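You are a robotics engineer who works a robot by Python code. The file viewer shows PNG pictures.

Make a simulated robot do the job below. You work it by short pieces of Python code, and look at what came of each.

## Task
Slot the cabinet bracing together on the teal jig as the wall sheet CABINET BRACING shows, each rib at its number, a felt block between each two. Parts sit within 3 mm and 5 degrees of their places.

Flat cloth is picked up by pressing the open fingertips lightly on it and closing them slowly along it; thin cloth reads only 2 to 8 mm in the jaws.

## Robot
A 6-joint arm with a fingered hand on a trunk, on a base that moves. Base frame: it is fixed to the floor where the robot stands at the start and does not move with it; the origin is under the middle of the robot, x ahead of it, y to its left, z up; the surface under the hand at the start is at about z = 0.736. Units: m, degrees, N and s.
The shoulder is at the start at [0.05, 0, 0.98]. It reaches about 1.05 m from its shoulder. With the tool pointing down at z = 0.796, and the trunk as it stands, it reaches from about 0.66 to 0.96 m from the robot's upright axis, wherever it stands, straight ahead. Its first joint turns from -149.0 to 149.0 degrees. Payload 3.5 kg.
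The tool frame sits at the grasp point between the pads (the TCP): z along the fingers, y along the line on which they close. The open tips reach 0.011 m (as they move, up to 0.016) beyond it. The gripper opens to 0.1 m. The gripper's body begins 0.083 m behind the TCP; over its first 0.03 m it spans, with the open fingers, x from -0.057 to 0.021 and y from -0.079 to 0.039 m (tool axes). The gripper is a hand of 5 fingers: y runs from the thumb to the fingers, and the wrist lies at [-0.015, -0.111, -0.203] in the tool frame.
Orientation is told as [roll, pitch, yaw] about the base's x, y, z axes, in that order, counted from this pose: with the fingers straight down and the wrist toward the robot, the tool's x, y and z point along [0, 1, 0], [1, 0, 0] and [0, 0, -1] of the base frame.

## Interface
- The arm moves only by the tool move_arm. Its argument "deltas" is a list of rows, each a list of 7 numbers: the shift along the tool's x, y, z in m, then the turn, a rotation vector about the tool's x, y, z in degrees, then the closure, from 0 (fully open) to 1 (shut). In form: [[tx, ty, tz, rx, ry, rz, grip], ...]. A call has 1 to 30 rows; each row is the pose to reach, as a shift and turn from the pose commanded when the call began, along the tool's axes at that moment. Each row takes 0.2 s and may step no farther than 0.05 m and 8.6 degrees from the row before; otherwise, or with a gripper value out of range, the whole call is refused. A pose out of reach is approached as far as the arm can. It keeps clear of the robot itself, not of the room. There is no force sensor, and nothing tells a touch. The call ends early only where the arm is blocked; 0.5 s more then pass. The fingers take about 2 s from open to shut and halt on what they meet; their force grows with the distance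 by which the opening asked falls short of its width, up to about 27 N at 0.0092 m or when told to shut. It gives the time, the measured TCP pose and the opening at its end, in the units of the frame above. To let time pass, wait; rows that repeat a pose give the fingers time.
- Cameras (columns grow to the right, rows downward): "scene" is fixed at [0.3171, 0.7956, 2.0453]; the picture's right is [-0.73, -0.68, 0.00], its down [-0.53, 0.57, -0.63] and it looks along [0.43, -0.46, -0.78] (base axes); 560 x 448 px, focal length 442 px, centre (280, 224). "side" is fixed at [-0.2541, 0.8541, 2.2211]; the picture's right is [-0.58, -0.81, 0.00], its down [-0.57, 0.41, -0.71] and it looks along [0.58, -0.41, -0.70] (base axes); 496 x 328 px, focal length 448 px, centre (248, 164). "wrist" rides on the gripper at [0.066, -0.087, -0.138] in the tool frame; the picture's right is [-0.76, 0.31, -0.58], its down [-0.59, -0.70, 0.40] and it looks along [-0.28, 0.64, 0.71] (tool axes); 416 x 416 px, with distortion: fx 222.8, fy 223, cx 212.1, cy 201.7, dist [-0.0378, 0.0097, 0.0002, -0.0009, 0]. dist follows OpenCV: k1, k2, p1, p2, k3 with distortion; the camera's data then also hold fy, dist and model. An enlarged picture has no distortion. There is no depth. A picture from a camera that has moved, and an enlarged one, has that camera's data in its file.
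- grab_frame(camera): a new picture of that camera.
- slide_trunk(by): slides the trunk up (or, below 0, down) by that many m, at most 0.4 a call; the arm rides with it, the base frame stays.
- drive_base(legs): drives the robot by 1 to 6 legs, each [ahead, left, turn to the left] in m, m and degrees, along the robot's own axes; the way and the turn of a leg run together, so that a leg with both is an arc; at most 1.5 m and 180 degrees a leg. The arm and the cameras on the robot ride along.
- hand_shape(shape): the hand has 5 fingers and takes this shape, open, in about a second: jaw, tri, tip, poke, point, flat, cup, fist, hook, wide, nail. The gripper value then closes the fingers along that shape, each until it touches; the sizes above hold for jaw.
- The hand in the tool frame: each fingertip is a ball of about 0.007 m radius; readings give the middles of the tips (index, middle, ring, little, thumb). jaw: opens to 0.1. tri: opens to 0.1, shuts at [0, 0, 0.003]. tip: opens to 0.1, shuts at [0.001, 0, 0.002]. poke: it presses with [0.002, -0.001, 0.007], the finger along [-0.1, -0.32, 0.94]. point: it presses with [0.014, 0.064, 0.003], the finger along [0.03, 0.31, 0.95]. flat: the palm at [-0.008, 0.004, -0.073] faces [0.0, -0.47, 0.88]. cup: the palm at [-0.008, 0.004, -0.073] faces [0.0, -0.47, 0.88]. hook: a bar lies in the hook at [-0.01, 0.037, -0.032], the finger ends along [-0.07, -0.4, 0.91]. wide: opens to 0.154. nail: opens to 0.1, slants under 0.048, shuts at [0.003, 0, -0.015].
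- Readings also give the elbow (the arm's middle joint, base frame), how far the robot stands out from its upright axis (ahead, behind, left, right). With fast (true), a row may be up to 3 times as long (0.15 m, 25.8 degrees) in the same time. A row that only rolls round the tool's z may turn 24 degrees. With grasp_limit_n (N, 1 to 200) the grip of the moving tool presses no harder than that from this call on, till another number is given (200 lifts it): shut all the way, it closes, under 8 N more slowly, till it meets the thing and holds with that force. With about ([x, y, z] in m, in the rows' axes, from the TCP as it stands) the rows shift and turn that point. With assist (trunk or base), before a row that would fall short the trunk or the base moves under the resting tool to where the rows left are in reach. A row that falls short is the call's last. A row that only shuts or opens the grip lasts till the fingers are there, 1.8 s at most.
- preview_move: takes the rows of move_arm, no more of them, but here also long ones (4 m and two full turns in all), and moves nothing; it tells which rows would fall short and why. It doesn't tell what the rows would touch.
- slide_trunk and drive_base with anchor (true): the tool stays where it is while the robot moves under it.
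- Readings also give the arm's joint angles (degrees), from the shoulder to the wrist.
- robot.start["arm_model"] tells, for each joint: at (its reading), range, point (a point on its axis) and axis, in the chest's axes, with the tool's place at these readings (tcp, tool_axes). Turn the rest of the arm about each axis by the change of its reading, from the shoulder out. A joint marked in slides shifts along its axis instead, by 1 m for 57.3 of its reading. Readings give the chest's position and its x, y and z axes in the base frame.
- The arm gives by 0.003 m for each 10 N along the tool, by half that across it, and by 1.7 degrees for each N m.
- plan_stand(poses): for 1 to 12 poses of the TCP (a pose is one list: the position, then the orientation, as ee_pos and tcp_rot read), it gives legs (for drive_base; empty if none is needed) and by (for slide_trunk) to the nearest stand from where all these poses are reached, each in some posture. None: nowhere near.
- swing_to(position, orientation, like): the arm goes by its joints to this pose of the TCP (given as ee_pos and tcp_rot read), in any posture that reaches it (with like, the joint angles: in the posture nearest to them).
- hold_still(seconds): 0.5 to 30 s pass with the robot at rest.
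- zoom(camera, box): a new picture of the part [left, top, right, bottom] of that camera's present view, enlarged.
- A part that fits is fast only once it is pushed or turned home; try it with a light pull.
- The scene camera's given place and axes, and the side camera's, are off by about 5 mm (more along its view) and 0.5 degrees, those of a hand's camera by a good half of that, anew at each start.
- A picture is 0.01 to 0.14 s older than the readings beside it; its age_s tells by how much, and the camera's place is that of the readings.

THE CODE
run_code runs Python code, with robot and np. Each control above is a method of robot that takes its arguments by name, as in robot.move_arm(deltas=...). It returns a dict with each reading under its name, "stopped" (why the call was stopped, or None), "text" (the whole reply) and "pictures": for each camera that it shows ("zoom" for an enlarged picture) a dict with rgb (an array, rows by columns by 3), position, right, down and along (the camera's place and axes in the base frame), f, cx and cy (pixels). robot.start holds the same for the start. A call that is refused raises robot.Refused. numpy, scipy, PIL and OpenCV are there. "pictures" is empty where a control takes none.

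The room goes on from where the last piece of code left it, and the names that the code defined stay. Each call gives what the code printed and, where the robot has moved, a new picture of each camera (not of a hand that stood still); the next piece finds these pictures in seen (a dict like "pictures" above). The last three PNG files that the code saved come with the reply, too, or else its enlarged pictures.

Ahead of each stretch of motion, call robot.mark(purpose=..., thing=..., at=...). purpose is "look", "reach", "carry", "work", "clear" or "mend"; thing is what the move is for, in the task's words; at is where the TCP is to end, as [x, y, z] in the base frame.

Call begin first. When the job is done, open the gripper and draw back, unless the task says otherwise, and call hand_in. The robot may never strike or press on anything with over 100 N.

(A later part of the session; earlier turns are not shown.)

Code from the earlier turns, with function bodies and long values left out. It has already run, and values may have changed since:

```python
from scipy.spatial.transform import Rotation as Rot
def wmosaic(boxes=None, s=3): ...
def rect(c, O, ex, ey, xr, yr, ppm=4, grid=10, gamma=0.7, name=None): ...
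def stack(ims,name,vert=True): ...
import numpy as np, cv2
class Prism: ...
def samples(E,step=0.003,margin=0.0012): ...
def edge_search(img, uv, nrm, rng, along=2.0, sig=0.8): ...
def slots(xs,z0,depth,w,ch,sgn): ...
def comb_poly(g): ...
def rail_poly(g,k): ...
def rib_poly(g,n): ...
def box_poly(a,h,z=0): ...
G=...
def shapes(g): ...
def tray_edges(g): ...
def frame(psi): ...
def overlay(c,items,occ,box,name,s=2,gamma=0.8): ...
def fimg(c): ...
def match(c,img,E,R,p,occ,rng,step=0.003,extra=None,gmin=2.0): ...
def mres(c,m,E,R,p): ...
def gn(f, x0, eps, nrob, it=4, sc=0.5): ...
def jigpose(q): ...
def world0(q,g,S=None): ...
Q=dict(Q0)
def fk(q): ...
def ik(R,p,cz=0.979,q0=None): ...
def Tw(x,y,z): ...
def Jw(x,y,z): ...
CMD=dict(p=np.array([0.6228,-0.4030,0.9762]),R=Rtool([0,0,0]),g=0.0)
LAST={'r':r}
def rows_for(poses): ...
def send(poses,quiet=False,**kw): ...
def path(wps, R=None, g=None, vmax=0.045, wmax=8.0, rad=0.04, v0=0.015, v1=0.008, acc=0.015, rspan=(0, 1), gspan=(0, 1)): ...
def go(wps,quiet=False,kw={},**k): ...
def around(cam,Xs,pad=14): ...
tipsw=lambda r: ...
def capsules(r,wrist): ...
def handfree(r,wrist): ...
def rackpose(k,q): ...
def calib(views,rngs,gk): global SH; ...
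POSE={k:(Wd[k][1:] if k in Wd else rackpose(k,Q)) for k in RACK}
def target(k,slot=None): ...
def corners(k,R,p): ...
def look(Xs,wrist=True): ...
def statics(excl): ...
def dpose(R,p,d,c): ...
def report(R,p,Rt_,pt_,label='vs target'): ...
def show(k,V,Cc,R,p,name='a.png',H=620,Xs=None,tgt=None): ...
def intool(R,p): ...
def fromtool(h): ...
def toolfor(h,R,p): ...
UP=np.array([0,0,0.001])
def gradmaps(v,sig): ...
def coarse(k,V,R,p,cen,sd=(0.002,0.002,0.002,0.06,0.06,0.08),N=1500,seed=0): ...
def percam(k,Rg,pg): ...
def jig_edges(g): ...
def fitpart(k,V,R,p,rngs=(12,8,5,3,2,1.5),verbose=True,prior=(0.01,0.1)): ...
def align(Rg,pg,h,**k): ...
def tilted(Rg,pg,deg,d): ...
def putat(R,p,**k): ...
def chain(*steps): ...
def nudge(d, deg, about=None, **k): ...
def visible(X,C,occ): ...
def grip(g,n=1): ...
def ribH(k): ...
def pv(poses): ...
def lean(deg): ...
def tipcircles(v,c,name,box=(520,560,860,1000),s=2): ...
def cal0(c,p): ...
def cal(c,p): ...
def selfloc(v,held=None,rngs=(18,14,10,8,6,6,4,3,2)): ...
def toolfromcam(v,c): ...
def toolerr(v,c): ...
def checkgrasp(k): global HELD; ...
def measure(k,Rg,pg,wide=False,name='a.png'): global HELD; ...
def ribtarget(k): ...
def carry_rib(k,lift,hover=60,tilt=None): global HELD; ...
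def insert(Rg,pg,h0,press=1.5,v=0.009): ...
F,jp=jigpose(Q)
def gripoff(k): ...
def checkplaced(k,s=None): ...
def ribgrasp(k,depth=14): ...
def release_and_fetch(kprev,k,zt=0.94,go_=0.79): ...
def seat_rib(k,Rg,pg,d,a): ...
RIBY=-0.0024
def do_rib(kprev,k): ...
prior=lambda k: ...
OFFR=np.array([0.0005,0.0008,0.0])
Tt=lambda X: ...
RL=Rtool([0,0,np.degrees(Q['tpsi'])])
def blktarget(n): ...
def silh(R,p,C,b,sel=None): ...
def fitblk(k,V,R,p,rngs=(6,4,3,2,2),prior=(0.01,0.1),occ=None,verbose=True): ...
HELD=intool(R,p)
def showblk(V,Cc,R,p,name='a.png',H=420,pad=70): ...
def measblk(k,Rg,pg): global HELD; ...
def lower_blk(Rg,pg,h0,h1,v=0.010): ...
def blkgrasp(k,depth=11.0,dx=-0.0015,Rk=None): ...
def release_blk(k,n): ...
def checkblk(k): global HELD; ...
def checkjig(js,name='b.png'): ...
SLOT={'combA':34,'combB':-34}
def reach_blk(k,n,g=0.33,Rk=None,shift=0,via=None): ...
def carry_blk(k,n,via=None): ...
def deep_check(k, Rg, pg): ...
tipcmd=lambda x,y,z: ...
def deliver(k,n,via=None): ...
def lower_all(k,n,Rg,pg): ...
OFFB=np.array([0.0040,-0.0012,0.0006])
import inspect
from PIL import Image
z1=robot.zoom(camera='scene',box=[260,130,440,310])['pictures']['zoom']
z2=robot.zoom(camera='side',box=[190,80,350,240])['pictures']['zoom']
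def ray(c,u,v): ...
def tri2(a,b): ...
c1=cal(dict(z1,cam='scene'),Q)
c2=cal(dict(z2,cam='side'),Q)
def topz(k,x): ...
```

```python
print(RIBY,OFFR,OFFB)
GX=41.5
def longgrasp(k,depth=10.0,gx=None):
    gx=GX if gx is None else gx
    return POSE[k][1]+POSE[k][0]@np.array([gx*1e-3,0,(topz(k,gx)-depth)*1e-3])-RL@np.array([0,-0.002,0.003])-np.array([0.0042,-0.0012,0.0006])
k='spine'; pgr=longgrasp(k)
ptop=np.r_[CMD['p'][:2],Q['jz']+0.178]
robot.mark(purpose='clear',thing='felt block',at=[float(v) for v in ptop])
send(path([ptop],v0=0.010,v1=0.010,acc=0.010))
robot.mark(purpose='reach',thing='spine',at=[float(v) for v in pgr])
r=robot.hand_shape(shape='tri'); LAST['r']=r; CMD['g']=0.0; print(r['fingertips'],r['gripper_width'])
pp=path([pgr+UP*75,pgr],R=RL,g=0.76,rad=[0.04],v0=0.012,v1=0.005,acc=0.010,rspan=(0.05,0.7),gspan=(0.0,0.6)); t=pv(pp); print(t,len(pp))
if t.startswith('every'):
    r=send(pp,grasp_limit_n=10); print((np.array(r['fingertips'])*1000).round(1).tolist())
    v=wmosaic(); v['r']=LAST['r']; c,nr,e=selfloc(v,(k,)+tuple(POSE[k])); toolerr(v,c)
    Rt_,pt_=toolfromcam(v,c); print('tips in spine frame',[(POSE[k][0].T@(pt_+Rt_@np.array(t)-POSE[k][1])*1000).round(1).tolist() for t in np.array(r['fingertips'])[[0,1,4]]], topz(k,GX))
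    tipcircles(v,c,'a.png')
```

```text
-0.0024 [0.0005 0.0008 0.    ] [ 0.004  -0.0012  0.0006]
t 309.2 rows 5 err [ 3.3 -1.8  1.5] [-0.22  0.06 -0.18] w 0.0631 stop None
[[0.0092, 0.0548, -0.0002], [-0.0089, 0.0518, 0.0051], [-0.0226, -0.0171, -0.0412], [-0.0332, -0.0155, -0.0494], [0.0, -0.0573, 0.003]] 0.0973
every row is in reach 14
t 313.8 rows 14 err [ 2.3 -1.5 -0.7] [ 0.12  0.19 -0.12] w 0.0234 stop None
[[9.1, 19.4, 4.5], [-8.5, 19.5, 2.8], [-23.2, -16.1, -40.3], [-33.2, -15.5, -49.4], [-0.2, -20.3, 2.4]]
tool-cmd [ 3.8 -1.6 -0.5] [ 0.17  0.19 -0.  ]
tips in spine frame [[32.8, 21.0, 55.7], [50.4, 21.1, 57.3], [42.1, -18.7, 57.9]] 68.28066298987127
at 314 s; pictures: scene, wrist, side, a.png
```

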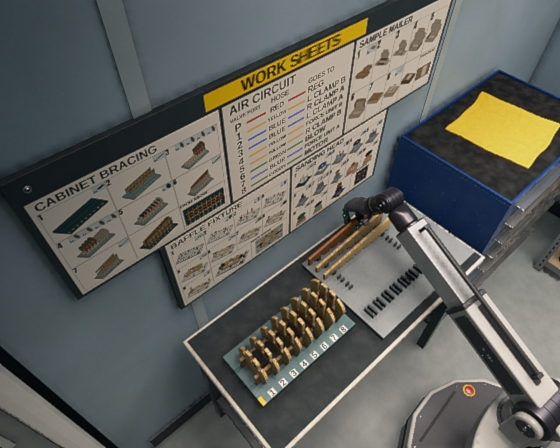

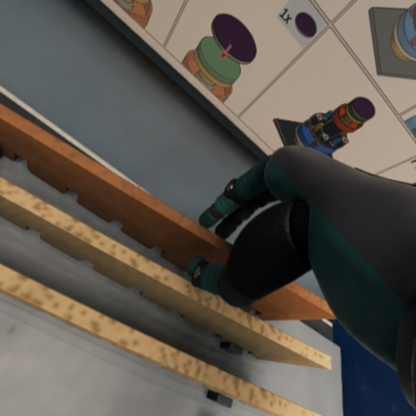

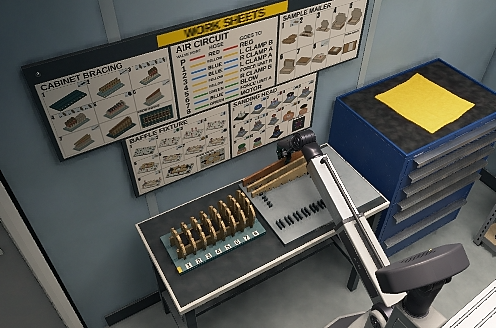

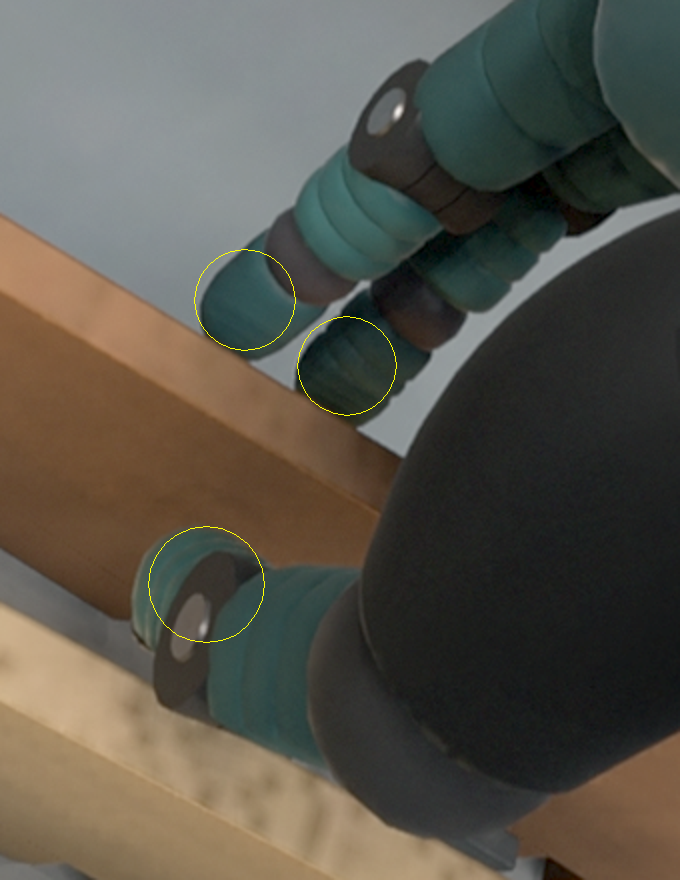

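```python
def ray(c,uv):
    d=np.array(c['along'])+np.array(c['right'])*(uv[0]-c['cx'])/c['f']+np.array(c['down'])*(uv[1]-c['cy'])/c['f']; return np.array(c['position']),d/np.linalg.norm(d)
r=send(grip(1.0,4),grasp_limit_n=10); print((np.array(r['fingertips'])*1000).round(1).tolist())
checkgrasp(k)
V=checkjig(['combA','combB']+[f'rib{i}' for i in range(1,9)])
```

```text
t 315.7 rows 4 err [ 2.3 -1.7 -0.8] [ 0.12  0.19 -0.12] w 0.0052 stop None
[[8.8, 10.2, 3.1], [-8.4, 9.6, 3.6], [-23.2, -19.1, -49.2], [-31.8, -17.6, -57.8], [-0.3, -10.8, 3.5]]
tool-cmd [ 3.8 -1.8 -0.7] [0.2  0.18 0.  ]
fit spine [(363, 0.18)] wfix [-0.1 -0.1 -0. ] [ 0.01 -0.02  0.02]
vs rack (right,away,up) mm [-0.07 -0.22  0.46] deg [-0.83  0.08 -0.26]
combA (right,away,up) mm [ 0.24 -0.41 -1.01] deg [-0.91  0.17  0.04]
combB (right,away,up) mm [ 0.46 -0.14 -0.08] deg [-0.25 -0.09 -0.13]
rib1 (right,away,up) mm [0.03 0.22 1.42] deg [ 0.05 -0.03 -0.1 ]
rib2 (right,away,up) mm [ 0.09 -0.18  0.91] deg [ 0.03 -0.03 -0.09]
rib3 (right,away,up) mm [0.84 0.15 0.72] deg [ 0.08 -0.02 -0.05]
rib4 (right,away,up) mm [0.25 0.14 0.7 ] deg [ 0.11 -0.03 -0.01]
rib5 (right,away,up) mm [0.11 0.32 0.91] deg [ 0.14 -0.02 -0.04]
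rib6 (right,away,up) mm [ 0.24 -0.1   0.91] deg [ 0.13 -0.03 -0.02]
rib7 (right,away,up) mm [ 0.34 -0.24  0.95] deg [ 0.09 -0.06 -0.  ]
rib8 (right,away,up) mm [ 0.31 -0.2   1.25] deg [ 0.1  -0.1  -0.04]
at 316 s; pictures: scene, wrist, side, a.png, b.png
```

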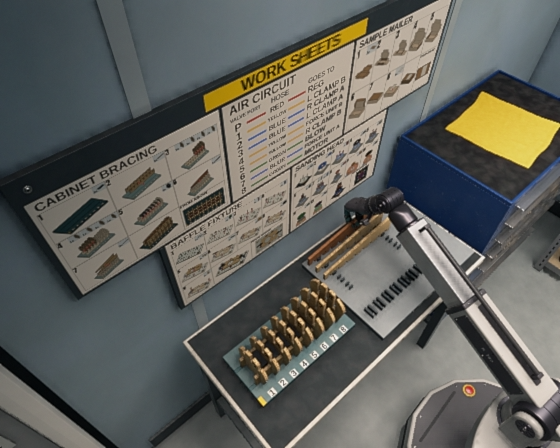

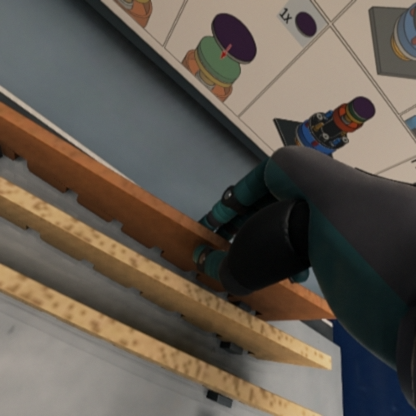

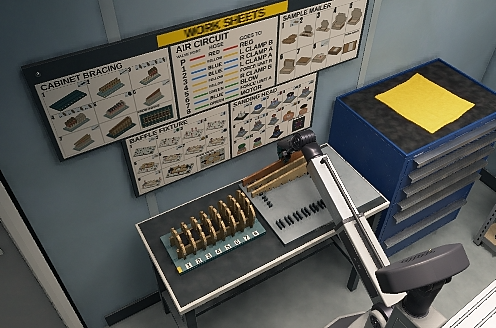

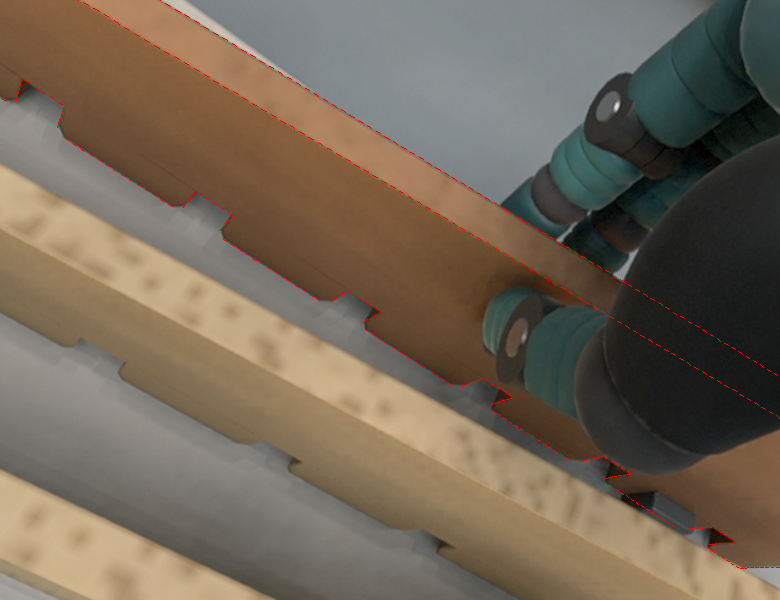

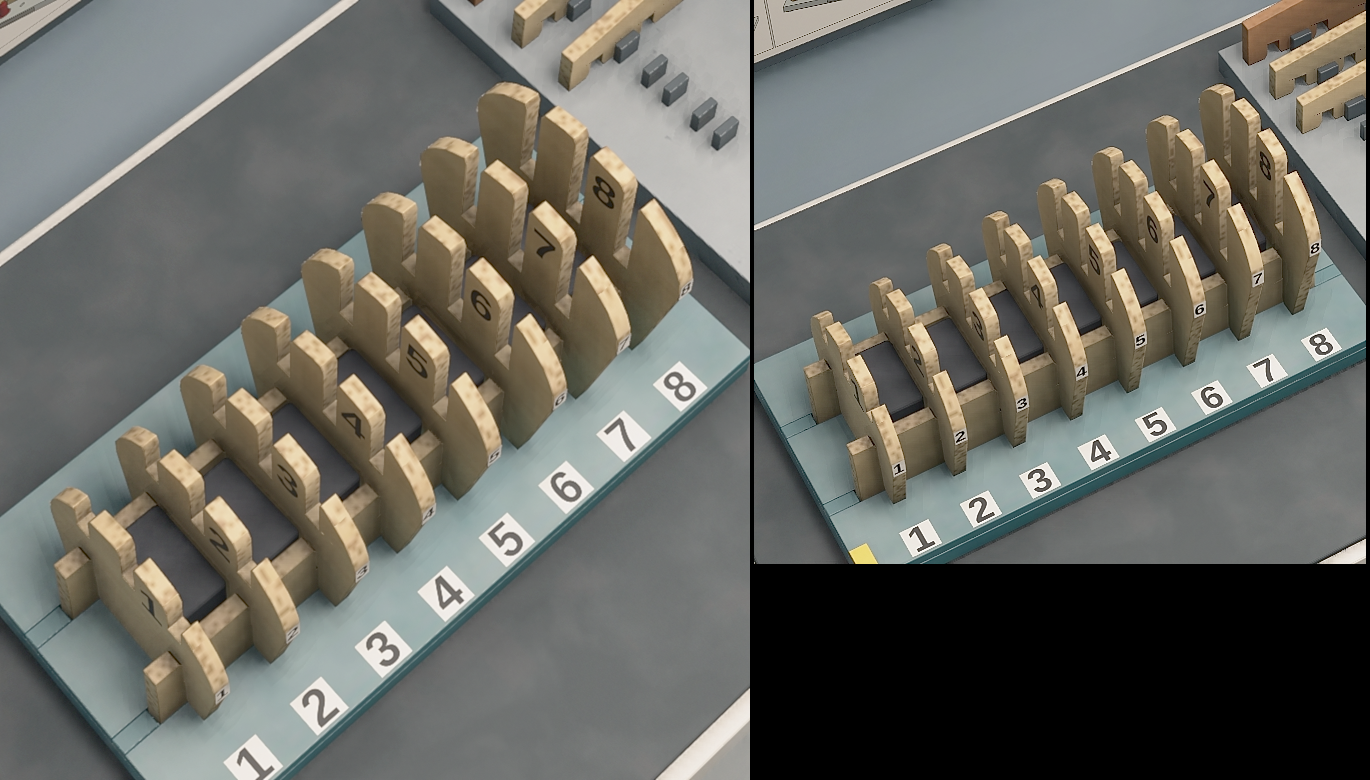

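```python
for j in ('combA','combB'):
    R_,p_=target(j,SLOT[j]); POSE[j]=(R_,p_+F@np.array([0.0003,-0.0001,0]))
SLOT.update(spine=0,railA=-34,railB=34)
def longtarget(k):
    R_,p_=target(k,SLOT[k]); return R_,p_+F@np.array([0.0003,0,0.0009])
Rg,pg=longtarget(k); Rt_,pt_=toolfor(HELD,Rg,pg)
robot.mark(purpose='carry',thing='spine',at=[float(v) for v in pt_])
p0=CMD['p'].copy(); p1=p0+UP*165+F@np.array([-0.03,-0.045,0])
pp=grip(1.0)+path([p0+UP*110,p1],rad=[0.05],v0=0.004,v1=0.008,acc=0.006,vmax=0.035); t=pv(pp); print(t,len(pp))
if t.startswith('every'):
    send(pp); d,a=measure(k,Rg,pg,wide=True)
```

```text
every row is in reach 12
t 318.5 rows 12 err [ 2.3  0.7 -0.7] [ 0.01  0.1  -0.12] w 0.0032 stop None
fit spine [(406, 0.28), (418, 0.11), (372, 0.19)] wfix [-0.7  0.1  0.6] [ 0.01 -0.05  0.03]
vs target (right,away,up) mm [371.33 119.59 105.  ] deg [ 0.1  -3.31 -1.67]
tips [[9.3, 9.8, 2.9], [-7.5, 9.0, 4.1], [-0.3, -10.8, 3.5]] tool-cmd [ 3.8 -0.3  0.5] [ 0.04  0.13 -0.03]
at 319 s; pictures: scene, wrist, side, a.png
```

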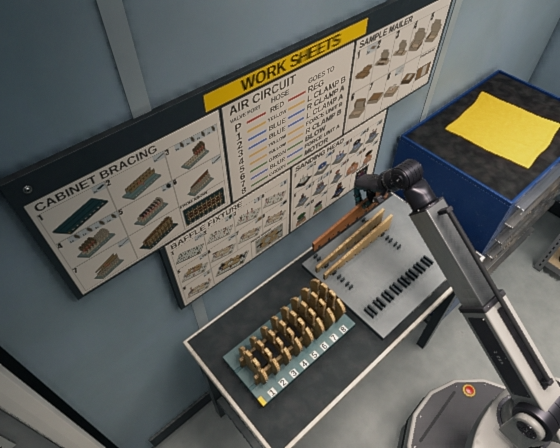

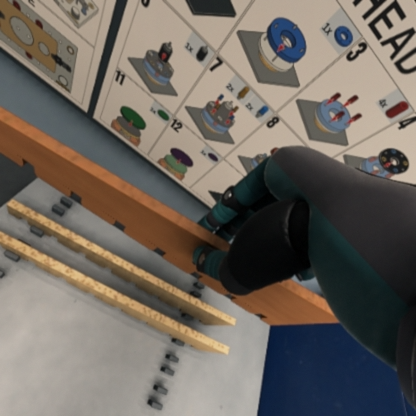

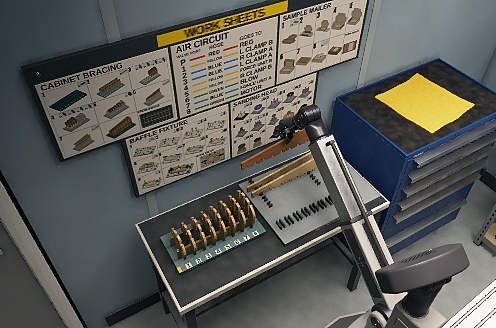

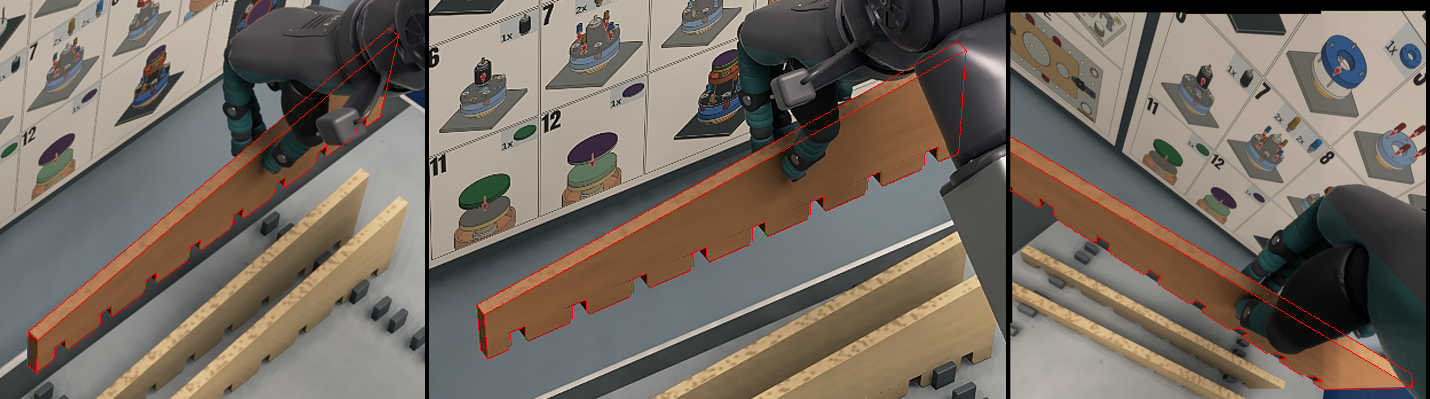

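```python
Rt_,pt_=toolfor(HELD,Rg,pg+UP*90)
pp=path([pt_+UP*16+F@np.array([0.10,0.012,0]),pt_],R=Rt_,rad=[0.08],v0=0.008,v1=0.005,acc=0.009,vmax=0.042,rspan=(0.0,0.3)); t=pv(pp); print(t,len(pp))
if t.startswith('every'):
    send(pp); d,a=measure(k,Rg,pg,wide=True)
```

```text
every row is in reach 14
t 322.4 rows 14 err [ 1.5 -3.  -0.3] [-0.02 -0.15  0.1 ] w 0.003 stop None
fit spine [(372, 0.31), (395, 0.15), (371, 0.25)] wfix [ 0.  -0.1  0. ] [0.02 0.   0.  ]
vs target (right,away,up) mm [ 4.08  0.94 87.7 ] deg [ 0.43 -1.58 -0.3 ]
tips [[9.3, 9.8, 2.9], [-8.2, 8.4, 4.0], [-0.3, -10.8, 3.5]] tool-cmd [ 4.  -2.6 -0.7] [-0.1  -0.08  0.1 ]
at 322 s; pictures: scene, wrist, side, a.png
```

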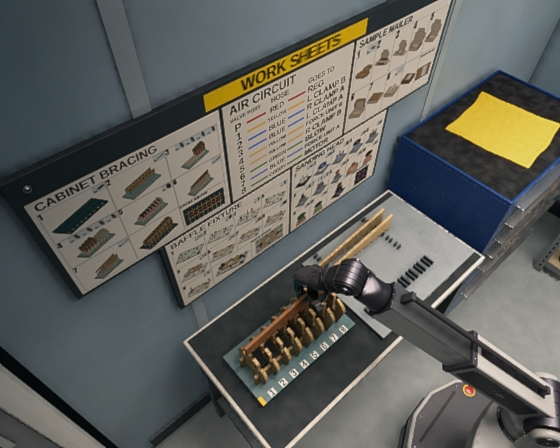

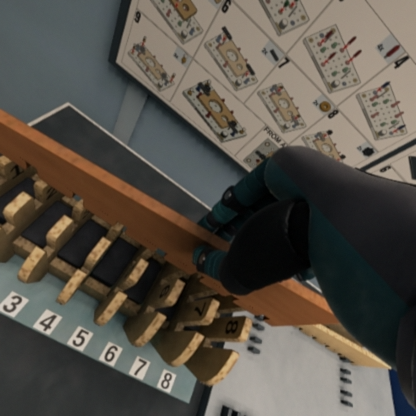

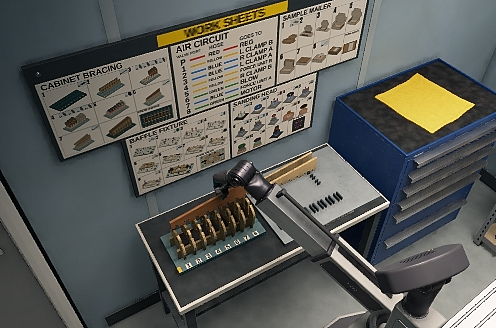

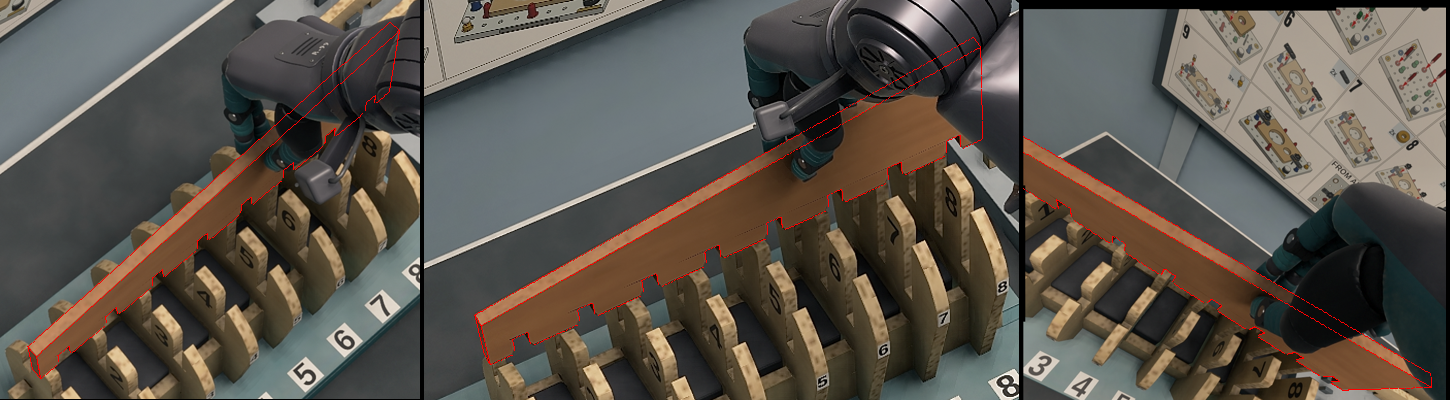

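```python
send(putat(*tilted(Rg,pg,[0,0.4,0],[0,0,82]),wmax=1.0)); d,a=measure(k,Rg,pg)
```

```text
t 323.3 rows 3 err [ 1.4 -1.7  0. ] [-0.01 -0.22 -0.31] w 0.003 stop None
fit spine [(375, 0.28), (407, 0.13), (372, 0.21)] wfix [ 0.1 -0.2 -0. ] [0.02 0.01 0.  ]
vs target (right,away,up) mm [-0.18 -0.14 82.15] deg [-0.02  0.34 -0.36]
tips [[9.3, 9.8, 2.9], [-8.2, 8.4, 4.0], [-0.3, -10.8, 3.5]] tool-cmd [ 3.6 -2.3 -0.6] [-0.1  -0.02 -0.24]
at 323 s; pictures: scene, wrist, side, a.png
```

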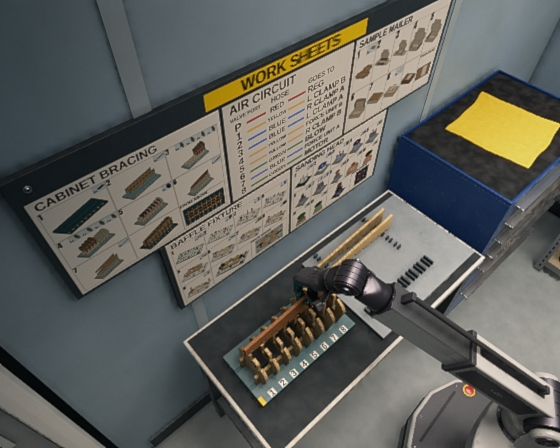

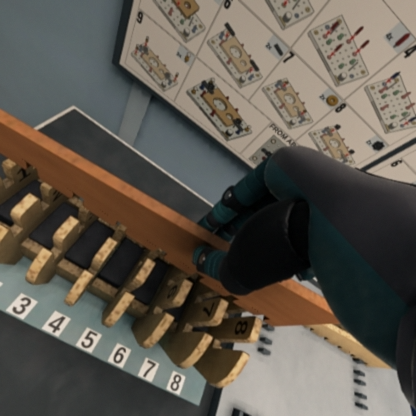

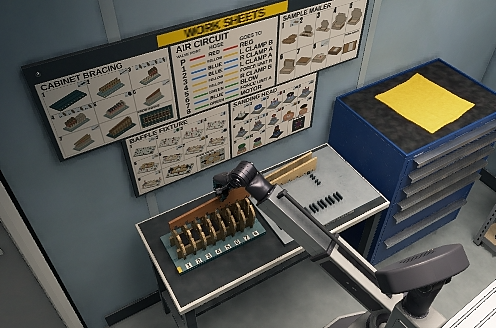

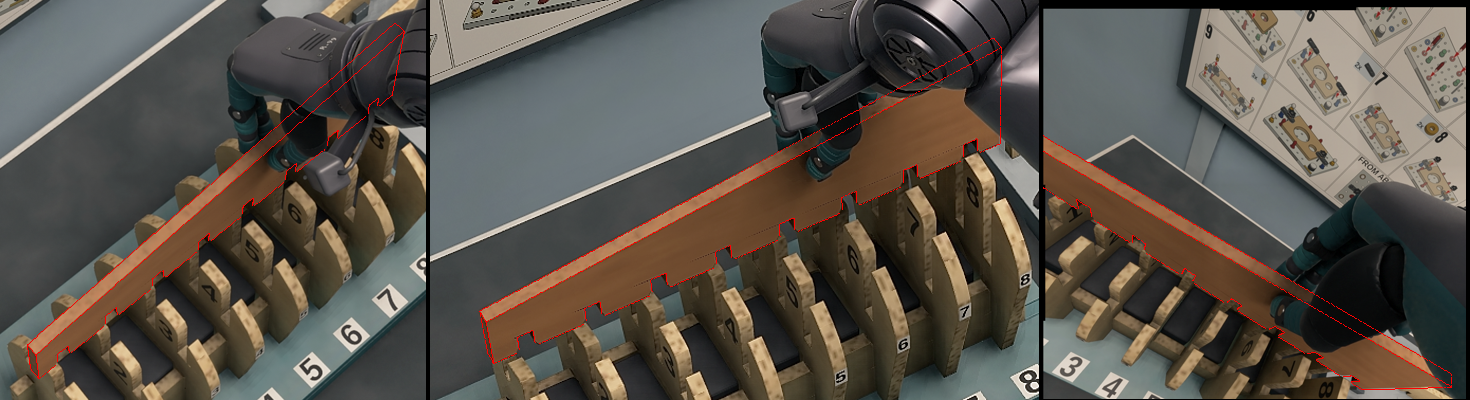

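```python
def lower_long(Rg,pg,h0,h1,pitch=0.1,v=0.009):
    R1,p1=toolfor(HELD,*tilted(Rg,pg,[0,pitch,0],[0,0,h0])); R2,p2=toolfor(HELD,*tilted(Rg,pg,[0,pitch,0],[0,0,h1]))
    return chain(lambda:path([p1],R=R1,v0=0.004,v1=0.004,acc=0.003,wmax=1.0),lambda:path([p2],R=R2,v0=0.005,v1=0.003,acc=0.003,vmax=v))
def tipsjig():
    Rt_,pt_=toolfromcam(LAST['V'][-1],LAST['Cc'][-1]); T=[F.T@(pt_+Rt_@(np.array(t)+[0,-0.001,0])-jigpose(Q)[1])*1000 for t in np.array(LAST['r']['fingertips'])]
    print('tips in jig',np.round(T,1).tolist()); return np.array(T)
send(lower_long(Rg,pg,79,20)); d,a=measure(k,Rg,pg); T=tipsjig(); print([round(ribH(f'rib{i}')+1,1) for i in (5,6,7)])
```

```text
t 325.6 rows 10 err [ 2.2 -0.5 -0.5] [ 0.14 -0.11 -0.07] w 0.0029 stop None
fit spine [(314, 0.15), (323, 0.11), (254, 0.22)] wfix [ 0.  -0.1  0. ] [0.02 0.   0.  ]
vs target (right,away,up) mm [ 0.41  0.05 18.79] deg [-0.56 -1.05 -0.12]
tips [[9.3, 9.8, 2.9], [-8.2, 8.4, 4.0], [-0.3, -10.8, 3.5]] tool-cmd [ 4.3 -1.5 -0.8] [ 0.08 -0.03 -0.13]
tips in jig [[31.9, 11.0, 136.2], [49.3, 10.2, 133.6], [70.9, -17.1, 191.3], [79.9, -14.2, 197.8], [42.2, -9.2, 134.9]]
[np.float64(124.6), np.float64(130.6), np.float64(136.6)]
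at 326 s; pictures: scene, wrist, side, a.png
```

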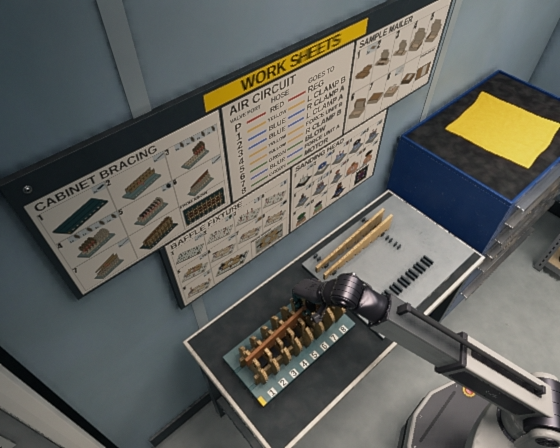

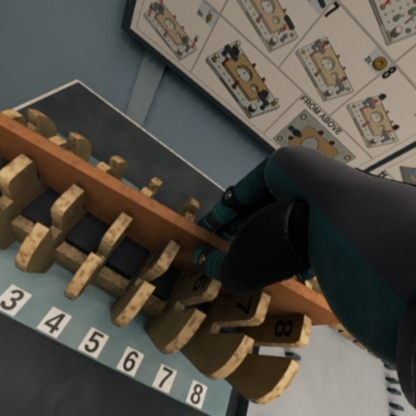

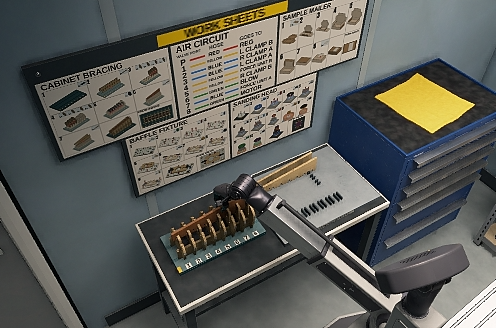

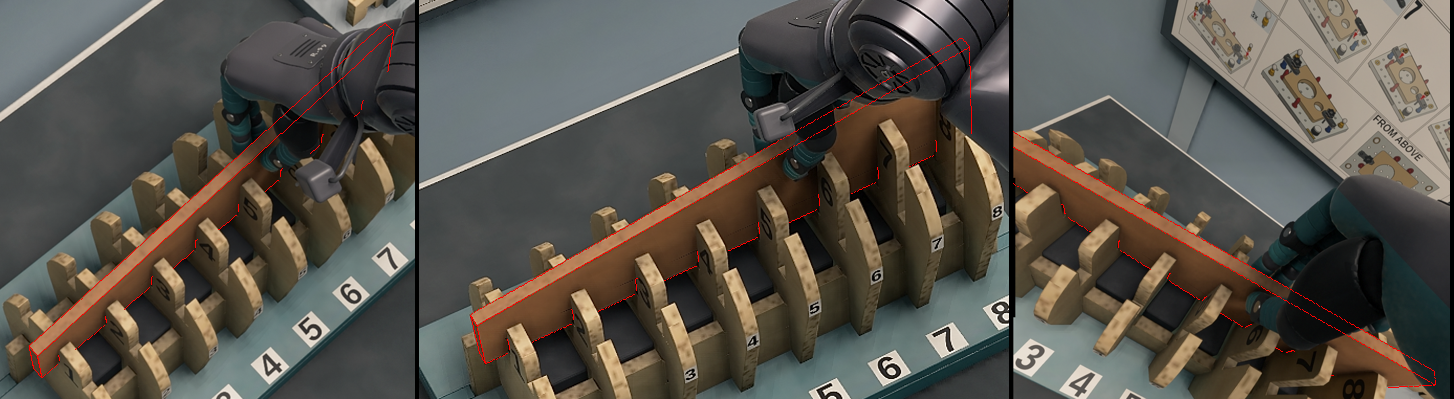

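```python
send(lower_long(Rg,pg,17,3,pitch=0.25,v=0.005)); d,a=measure(k,Rg,pg); T=tipsjig()
```

```text
t 327.1 rows 6 err [ 2.4 -2.   0.2] [-0.12  0.21 -0.19] w 0.0025 stop None
fit spine [(302, 0.15), (294, 0.16), (226, 0.2)] wfix [ 0.4 -0.3 -0.1] [ 0.03  0.06 -0.05]
vs target (right,away,up) mm [0.81 0.27 3.88] deg [ 0.14  0.18 -0.25]
tips [[9.3, 9.8, 2.9], [-9.8, 7.7, 3.7], [-0.3, -10.8, 3.5]] tool-cmd [ 4.4 -1.2 -0.1] [-0.42  0.27 -0.3 ]
tips in jig [[32.6, 10.5, 120.3], [51.6, 9.1, 117.6], [72.3, -17.9, 174.8], [81.4, -15.0, 181.2], [42.8, -9.7, 118.8]]
at 327 s; pictures: scene, wrist, side, a.png
```

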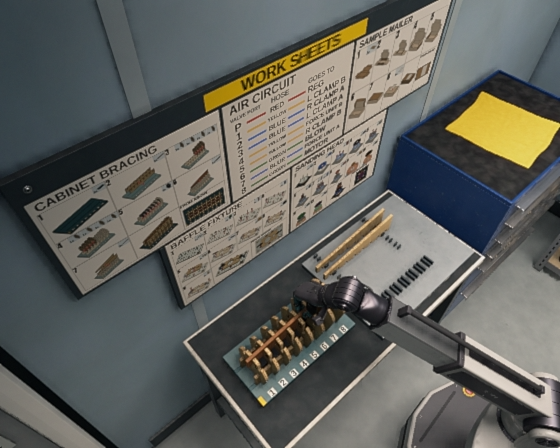

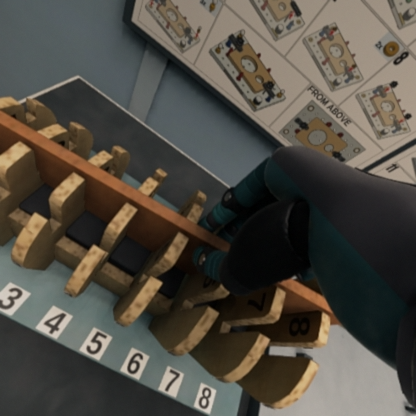

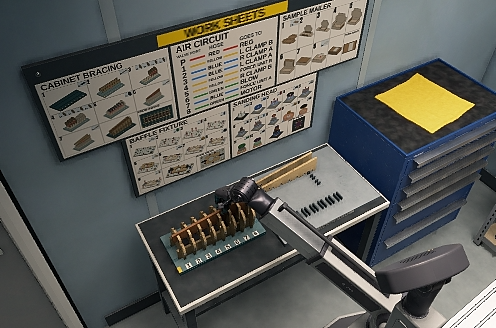

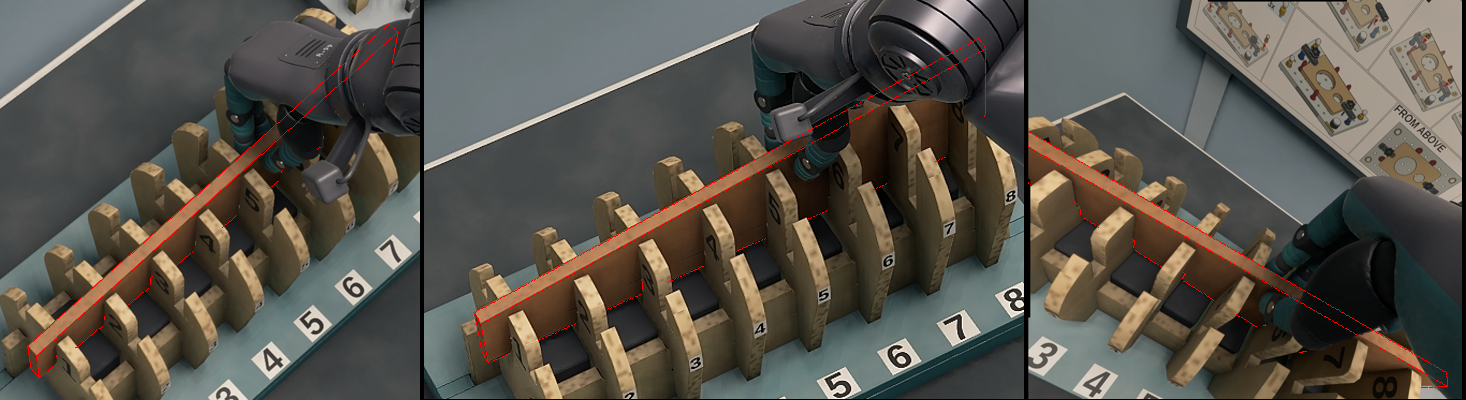

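```python
robot.mark(purpose='work',thing='spine',at=[float(v) for v in CMD['p']-UP*5])
send(nudge([-0.6,-0.2,-5.0],[0,0,0.1])); d,a=measure(k,Rg,pg); T=tipsjig()
```

```text
t 328.1 rows 3 err [ 2.9 -1.4  1.8] [-0.13  0.11 -0.29] w 0.0026 stop None
fit spine [(291, 0.17), (291, 0.25), (222, 0.31)] wfix [ 0.2 -0.2 -0. ] [ 0.04  0.02 -0.04]
vs target (right,away,up) mm [0.99 0.35 0.51] deg [ 0.34 -0.21 -0.24]
tips [[9.3, 9.8, 2.9], [-10.0, 8.0, 4.3], [-0.3, -10.8, 3.5]] tool-cmd [ 4.4 -1.3  1.4] [-0.49  0.23 -0.37]
tips in jig [[32.0, 10.4, 116.8], [51.1, 9.4, 113.5], [71.7, -18.0, 171.3], [80.8, -15.1, 177.7], [42.3, -9.8, 115.3]]
at 328 s; pictures: scene, wrist, side, a.png
```

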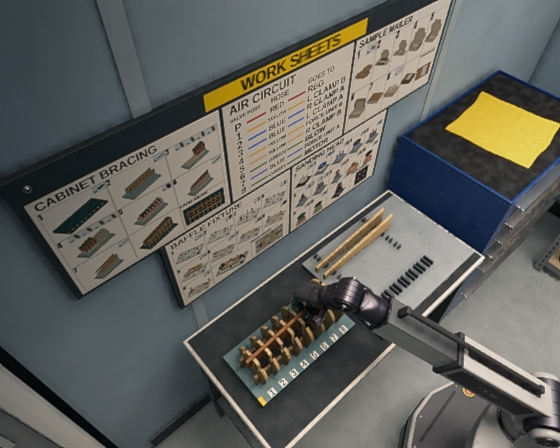

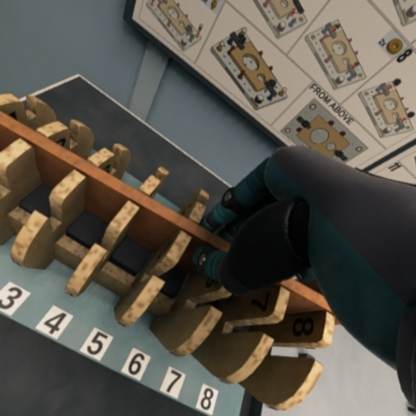

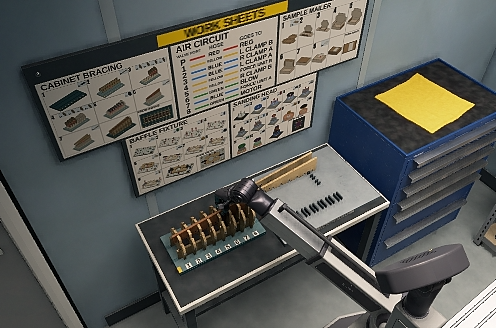

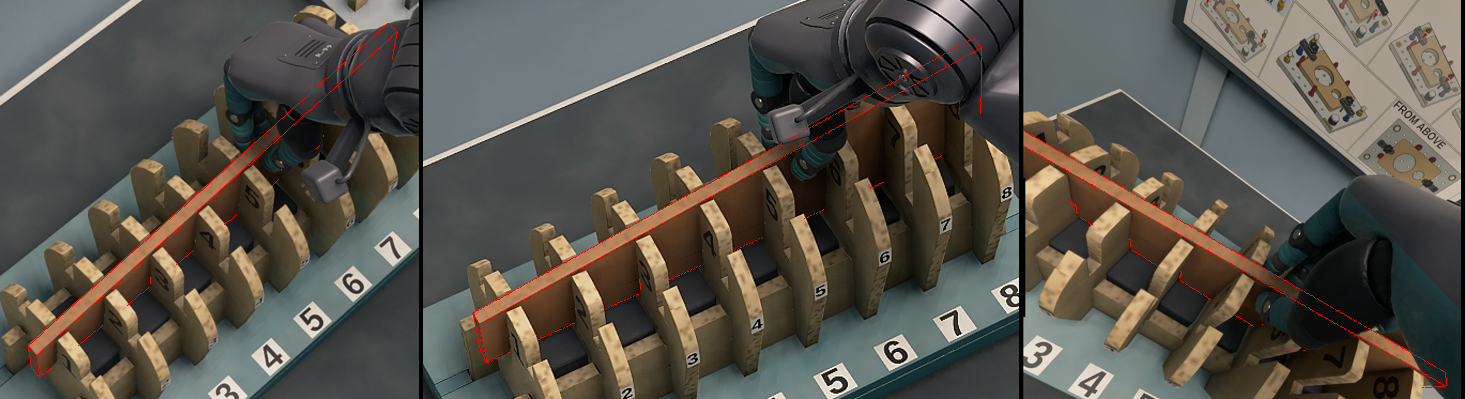

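```python
V=LAST['V']; Cc=LAST['Cc']; Rt_,pt_=toolfromcam(V[-1],Cc[-1])
ims=[]
for v,c in zip(V,Cc):
    c=dict(c,rgb=v['rgb'])
    # view on the tool's plane x=+9 mm: right = tool y, up = -tool z
    ims.append(rect(c,pt_+Rt_@np.array([0.009,0,0]),Rt_[:,1],-Rt_[:,2],(-60,50),(-20,70),ppm=5.5,grid=10,gamma=0.55))
stack(ims,'a.png',False)
```

```text
at 328 s; pictures: a.png
```

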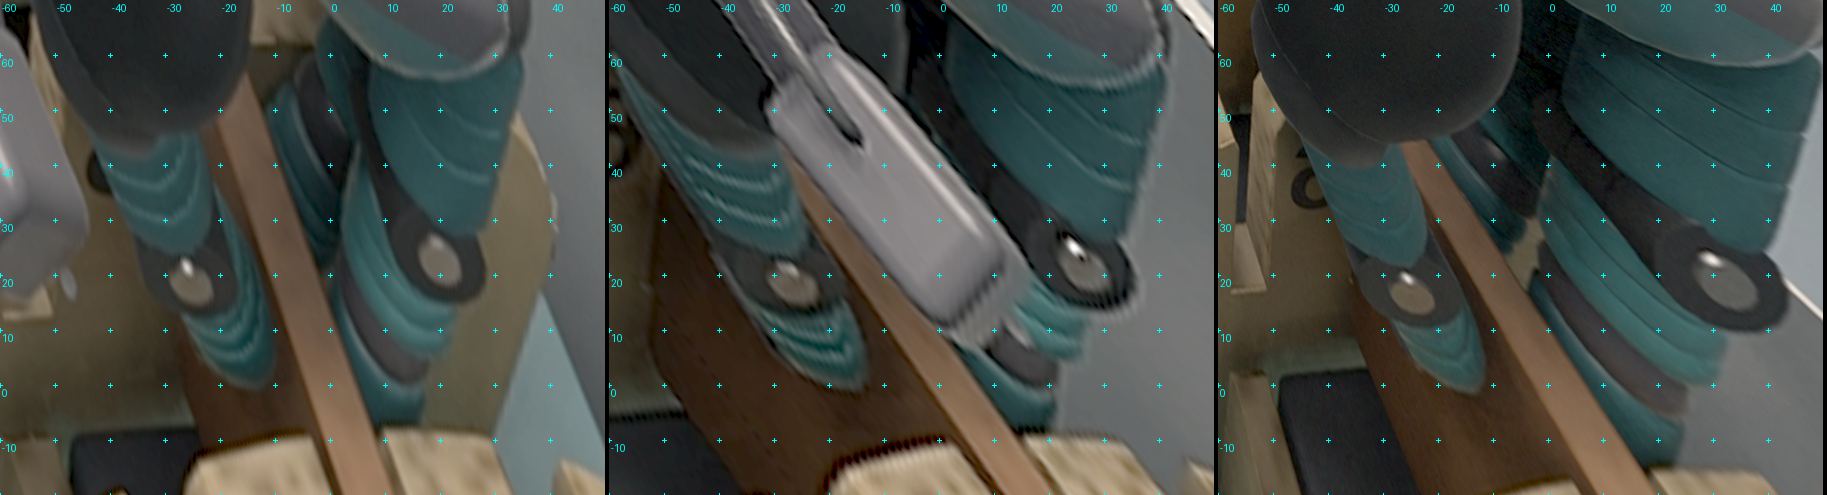

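```python
POSE[k]=(LAST['R'],LAST['p'])
RR=Rot.from_rotvec(F@np.radians([0,-3.5,0])).as_matrix()@RL
def longgrasp(k,depth=9.5,gx=None,Rh=None):
    gx=GX if gx is None else gx; Rh=RR if Rh is None else Rh
    return POSE[k][1]+POSE[k][0]@np.array([gx*1e-3,0,(topz(k,gx)-depth)*1e-3])-Rh@np.array([0,-0.002,0.0033])-np.array([0.0039,-0.0016,-0.0005])
def fetch_long(kprev,k,g0,g1=0.78,depth=9.5):
    ptop=np.r_[CMD['p'][:2],Q['jz']+0.19]
    robot.mark(purpose='clear',thing=kprev,at=[float(v) for v in ptop])
    send(grip(g0),quiet=True)
    pgr=longgrasp(k,depth); robot.mark(purpose='reach',thing='top rail',at=[float(v) for v in pgr])
    mid=Jw(200,0,185); mid=mid+F[:,1]*((pgr-mid)@F[:,1])*0.55
    pp=path([ptop,mid,pgr+UP*65,pgr],R=RR,g=g1,rad=[0.025,0.08,0.035],v0=0.005,v1=0.005,acc=0.008,rspan=(0.15,0.75),gspan=(0.2,0.6)); t=pv(pp)
    if not t.startswith('every'): raise RuntimeError(t)
    r=send(pp); return r
def pregrip(k):
    r=LAST['r']; v=wmosaic(); v['r']=r; c,nr,e=selfloc(v,(k,)+tuple(POSE[k])); toolerr(v,c)
    Rt_,pt_=toolfromcam(v,c); print('tips in part frame',[(POSE[k][0].T@(pt_+Rt_@np.array(t)-POSE[k][1])*1000).round(1).tolist() for t in np.array(r['fingertips'])[[0,1,4]]], round(topz(k,GX),1))
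k='railA'; fetch_long('spine',k,0.82); pregrip(k)
V=checkjig(['spine']+[f'rib{i}' for i in range(1,9)])
```

```text
t 333.9 rows 18 err [ 3.7 -1.4  0.8] [0.   0.   0.08] w 0.0203 stop None
tool-cmd [ 2.6 -2.6 -1.8] [ 0.09 -0.14 -0.03]
tips in part frame [[34.1, 18.7, 48.2], [51.4, 18.6, 49.2], [42.3, -16.8, 50.1]] 60.4
spine (right,away,up) mm [0.64 0.48 1.31] deg [ 0.31 -0.12 -0.22]
rib1 (right,away,up) mm [0.04 0.19 1.28] deg [ 0.03 -0.01 -0.11]
rib2 (right,away,up) mm [0.11 0.1  0.92] deg [ 0.05 -0.02 -0.17]
rib3 (right,away,up) mm [0.81 0.1  0.86] deg [ 0.1  -0.04 -0.07]
rib4 (right,away,up) mm [0.26 0.18 0.74] deg [ 0.12 -0.04 -0.06]
rib5 (right,away,up) mm [0.25 0.13 0.74] deg [ 0.17 -0.02 -0.13]
rib6 (right,away,up) mm [-0.25 -0.1   1.06] deg [ 0.09  0.92 -0.09]
rib7 (right,away,up) mm [ 0.43 -0.16  0.99] deg [ 0.08 -0.09 -0.19]
rib8 (right,away,up) mm [ 0.55 -0.43  1.33] deg [ 0.07 -0.1  -0.25]
at 334 s; pictures: scene, wrist, side, b.png
```

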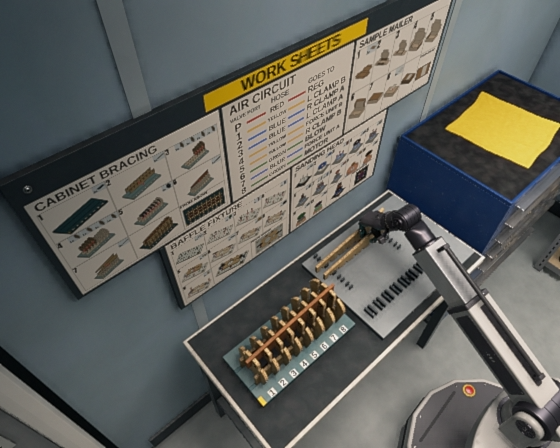

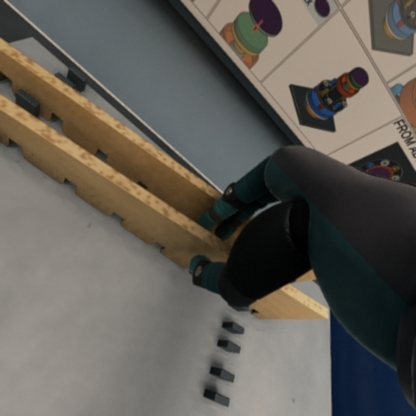

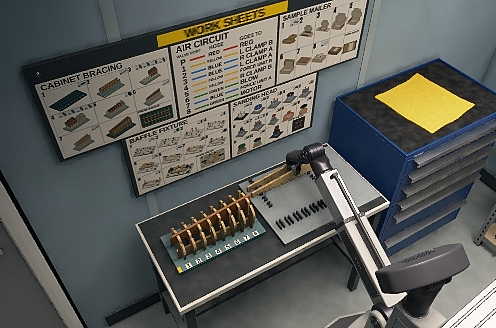

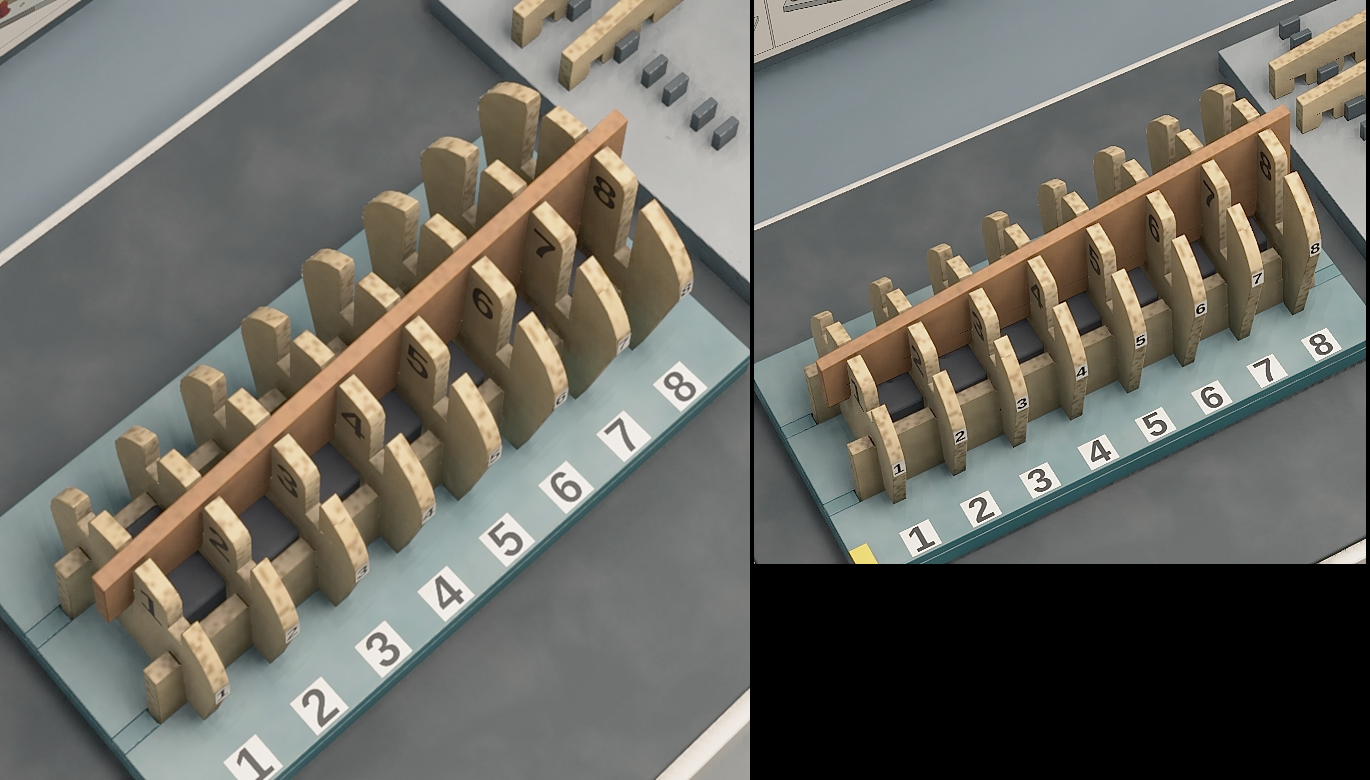

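```python
p1=CMD['p']+F@np.array([-0.001,0,0.0013])
r=send([(p1,CMD['R'],0.82)]+[(p1,CMD['R'],1.0)]*5,grasp_limit_n=10); print((np.array(r['fingertips'])*1000).round(1).tolist())
checkgrasp(k); pregrip(k)
```

```text
t 337.0 rows 6 err [ 2.8 -3.6 -0.6] [-0.11 -0.09  0.08] w 0.0054 stop None
[[8.2, 10.2, 2.9], [-9.2, 10.4, 3.9], [-22.7, -19.4, -55.0], [-32.0, -16.9, -62.1], [-0.7, -8.5, 1.5]]
tool-cmd [ 3.2 -2.3  0.4] [ 0.   -0.11  0.14]
fit railA [(376, 0.2)] wfix [-0.2  0.   0. ] [-0.02 -0.05 -0.01]
vs rack (right,away,up) mm [-0.18  0.   -0.29] deg [-0.67  0.14 -0.24]
tool-cmd [ 3.2 -2.3  0.4] [ 0.   -0.1   0.14]
tips in part frame [[33.0, 11.6, 53.0], [50.5, 11.8, 53.1], [41.9, -7.1, 54.9]] 60.4
at 337 s; pictures: scene, wrist, side, a.png
```

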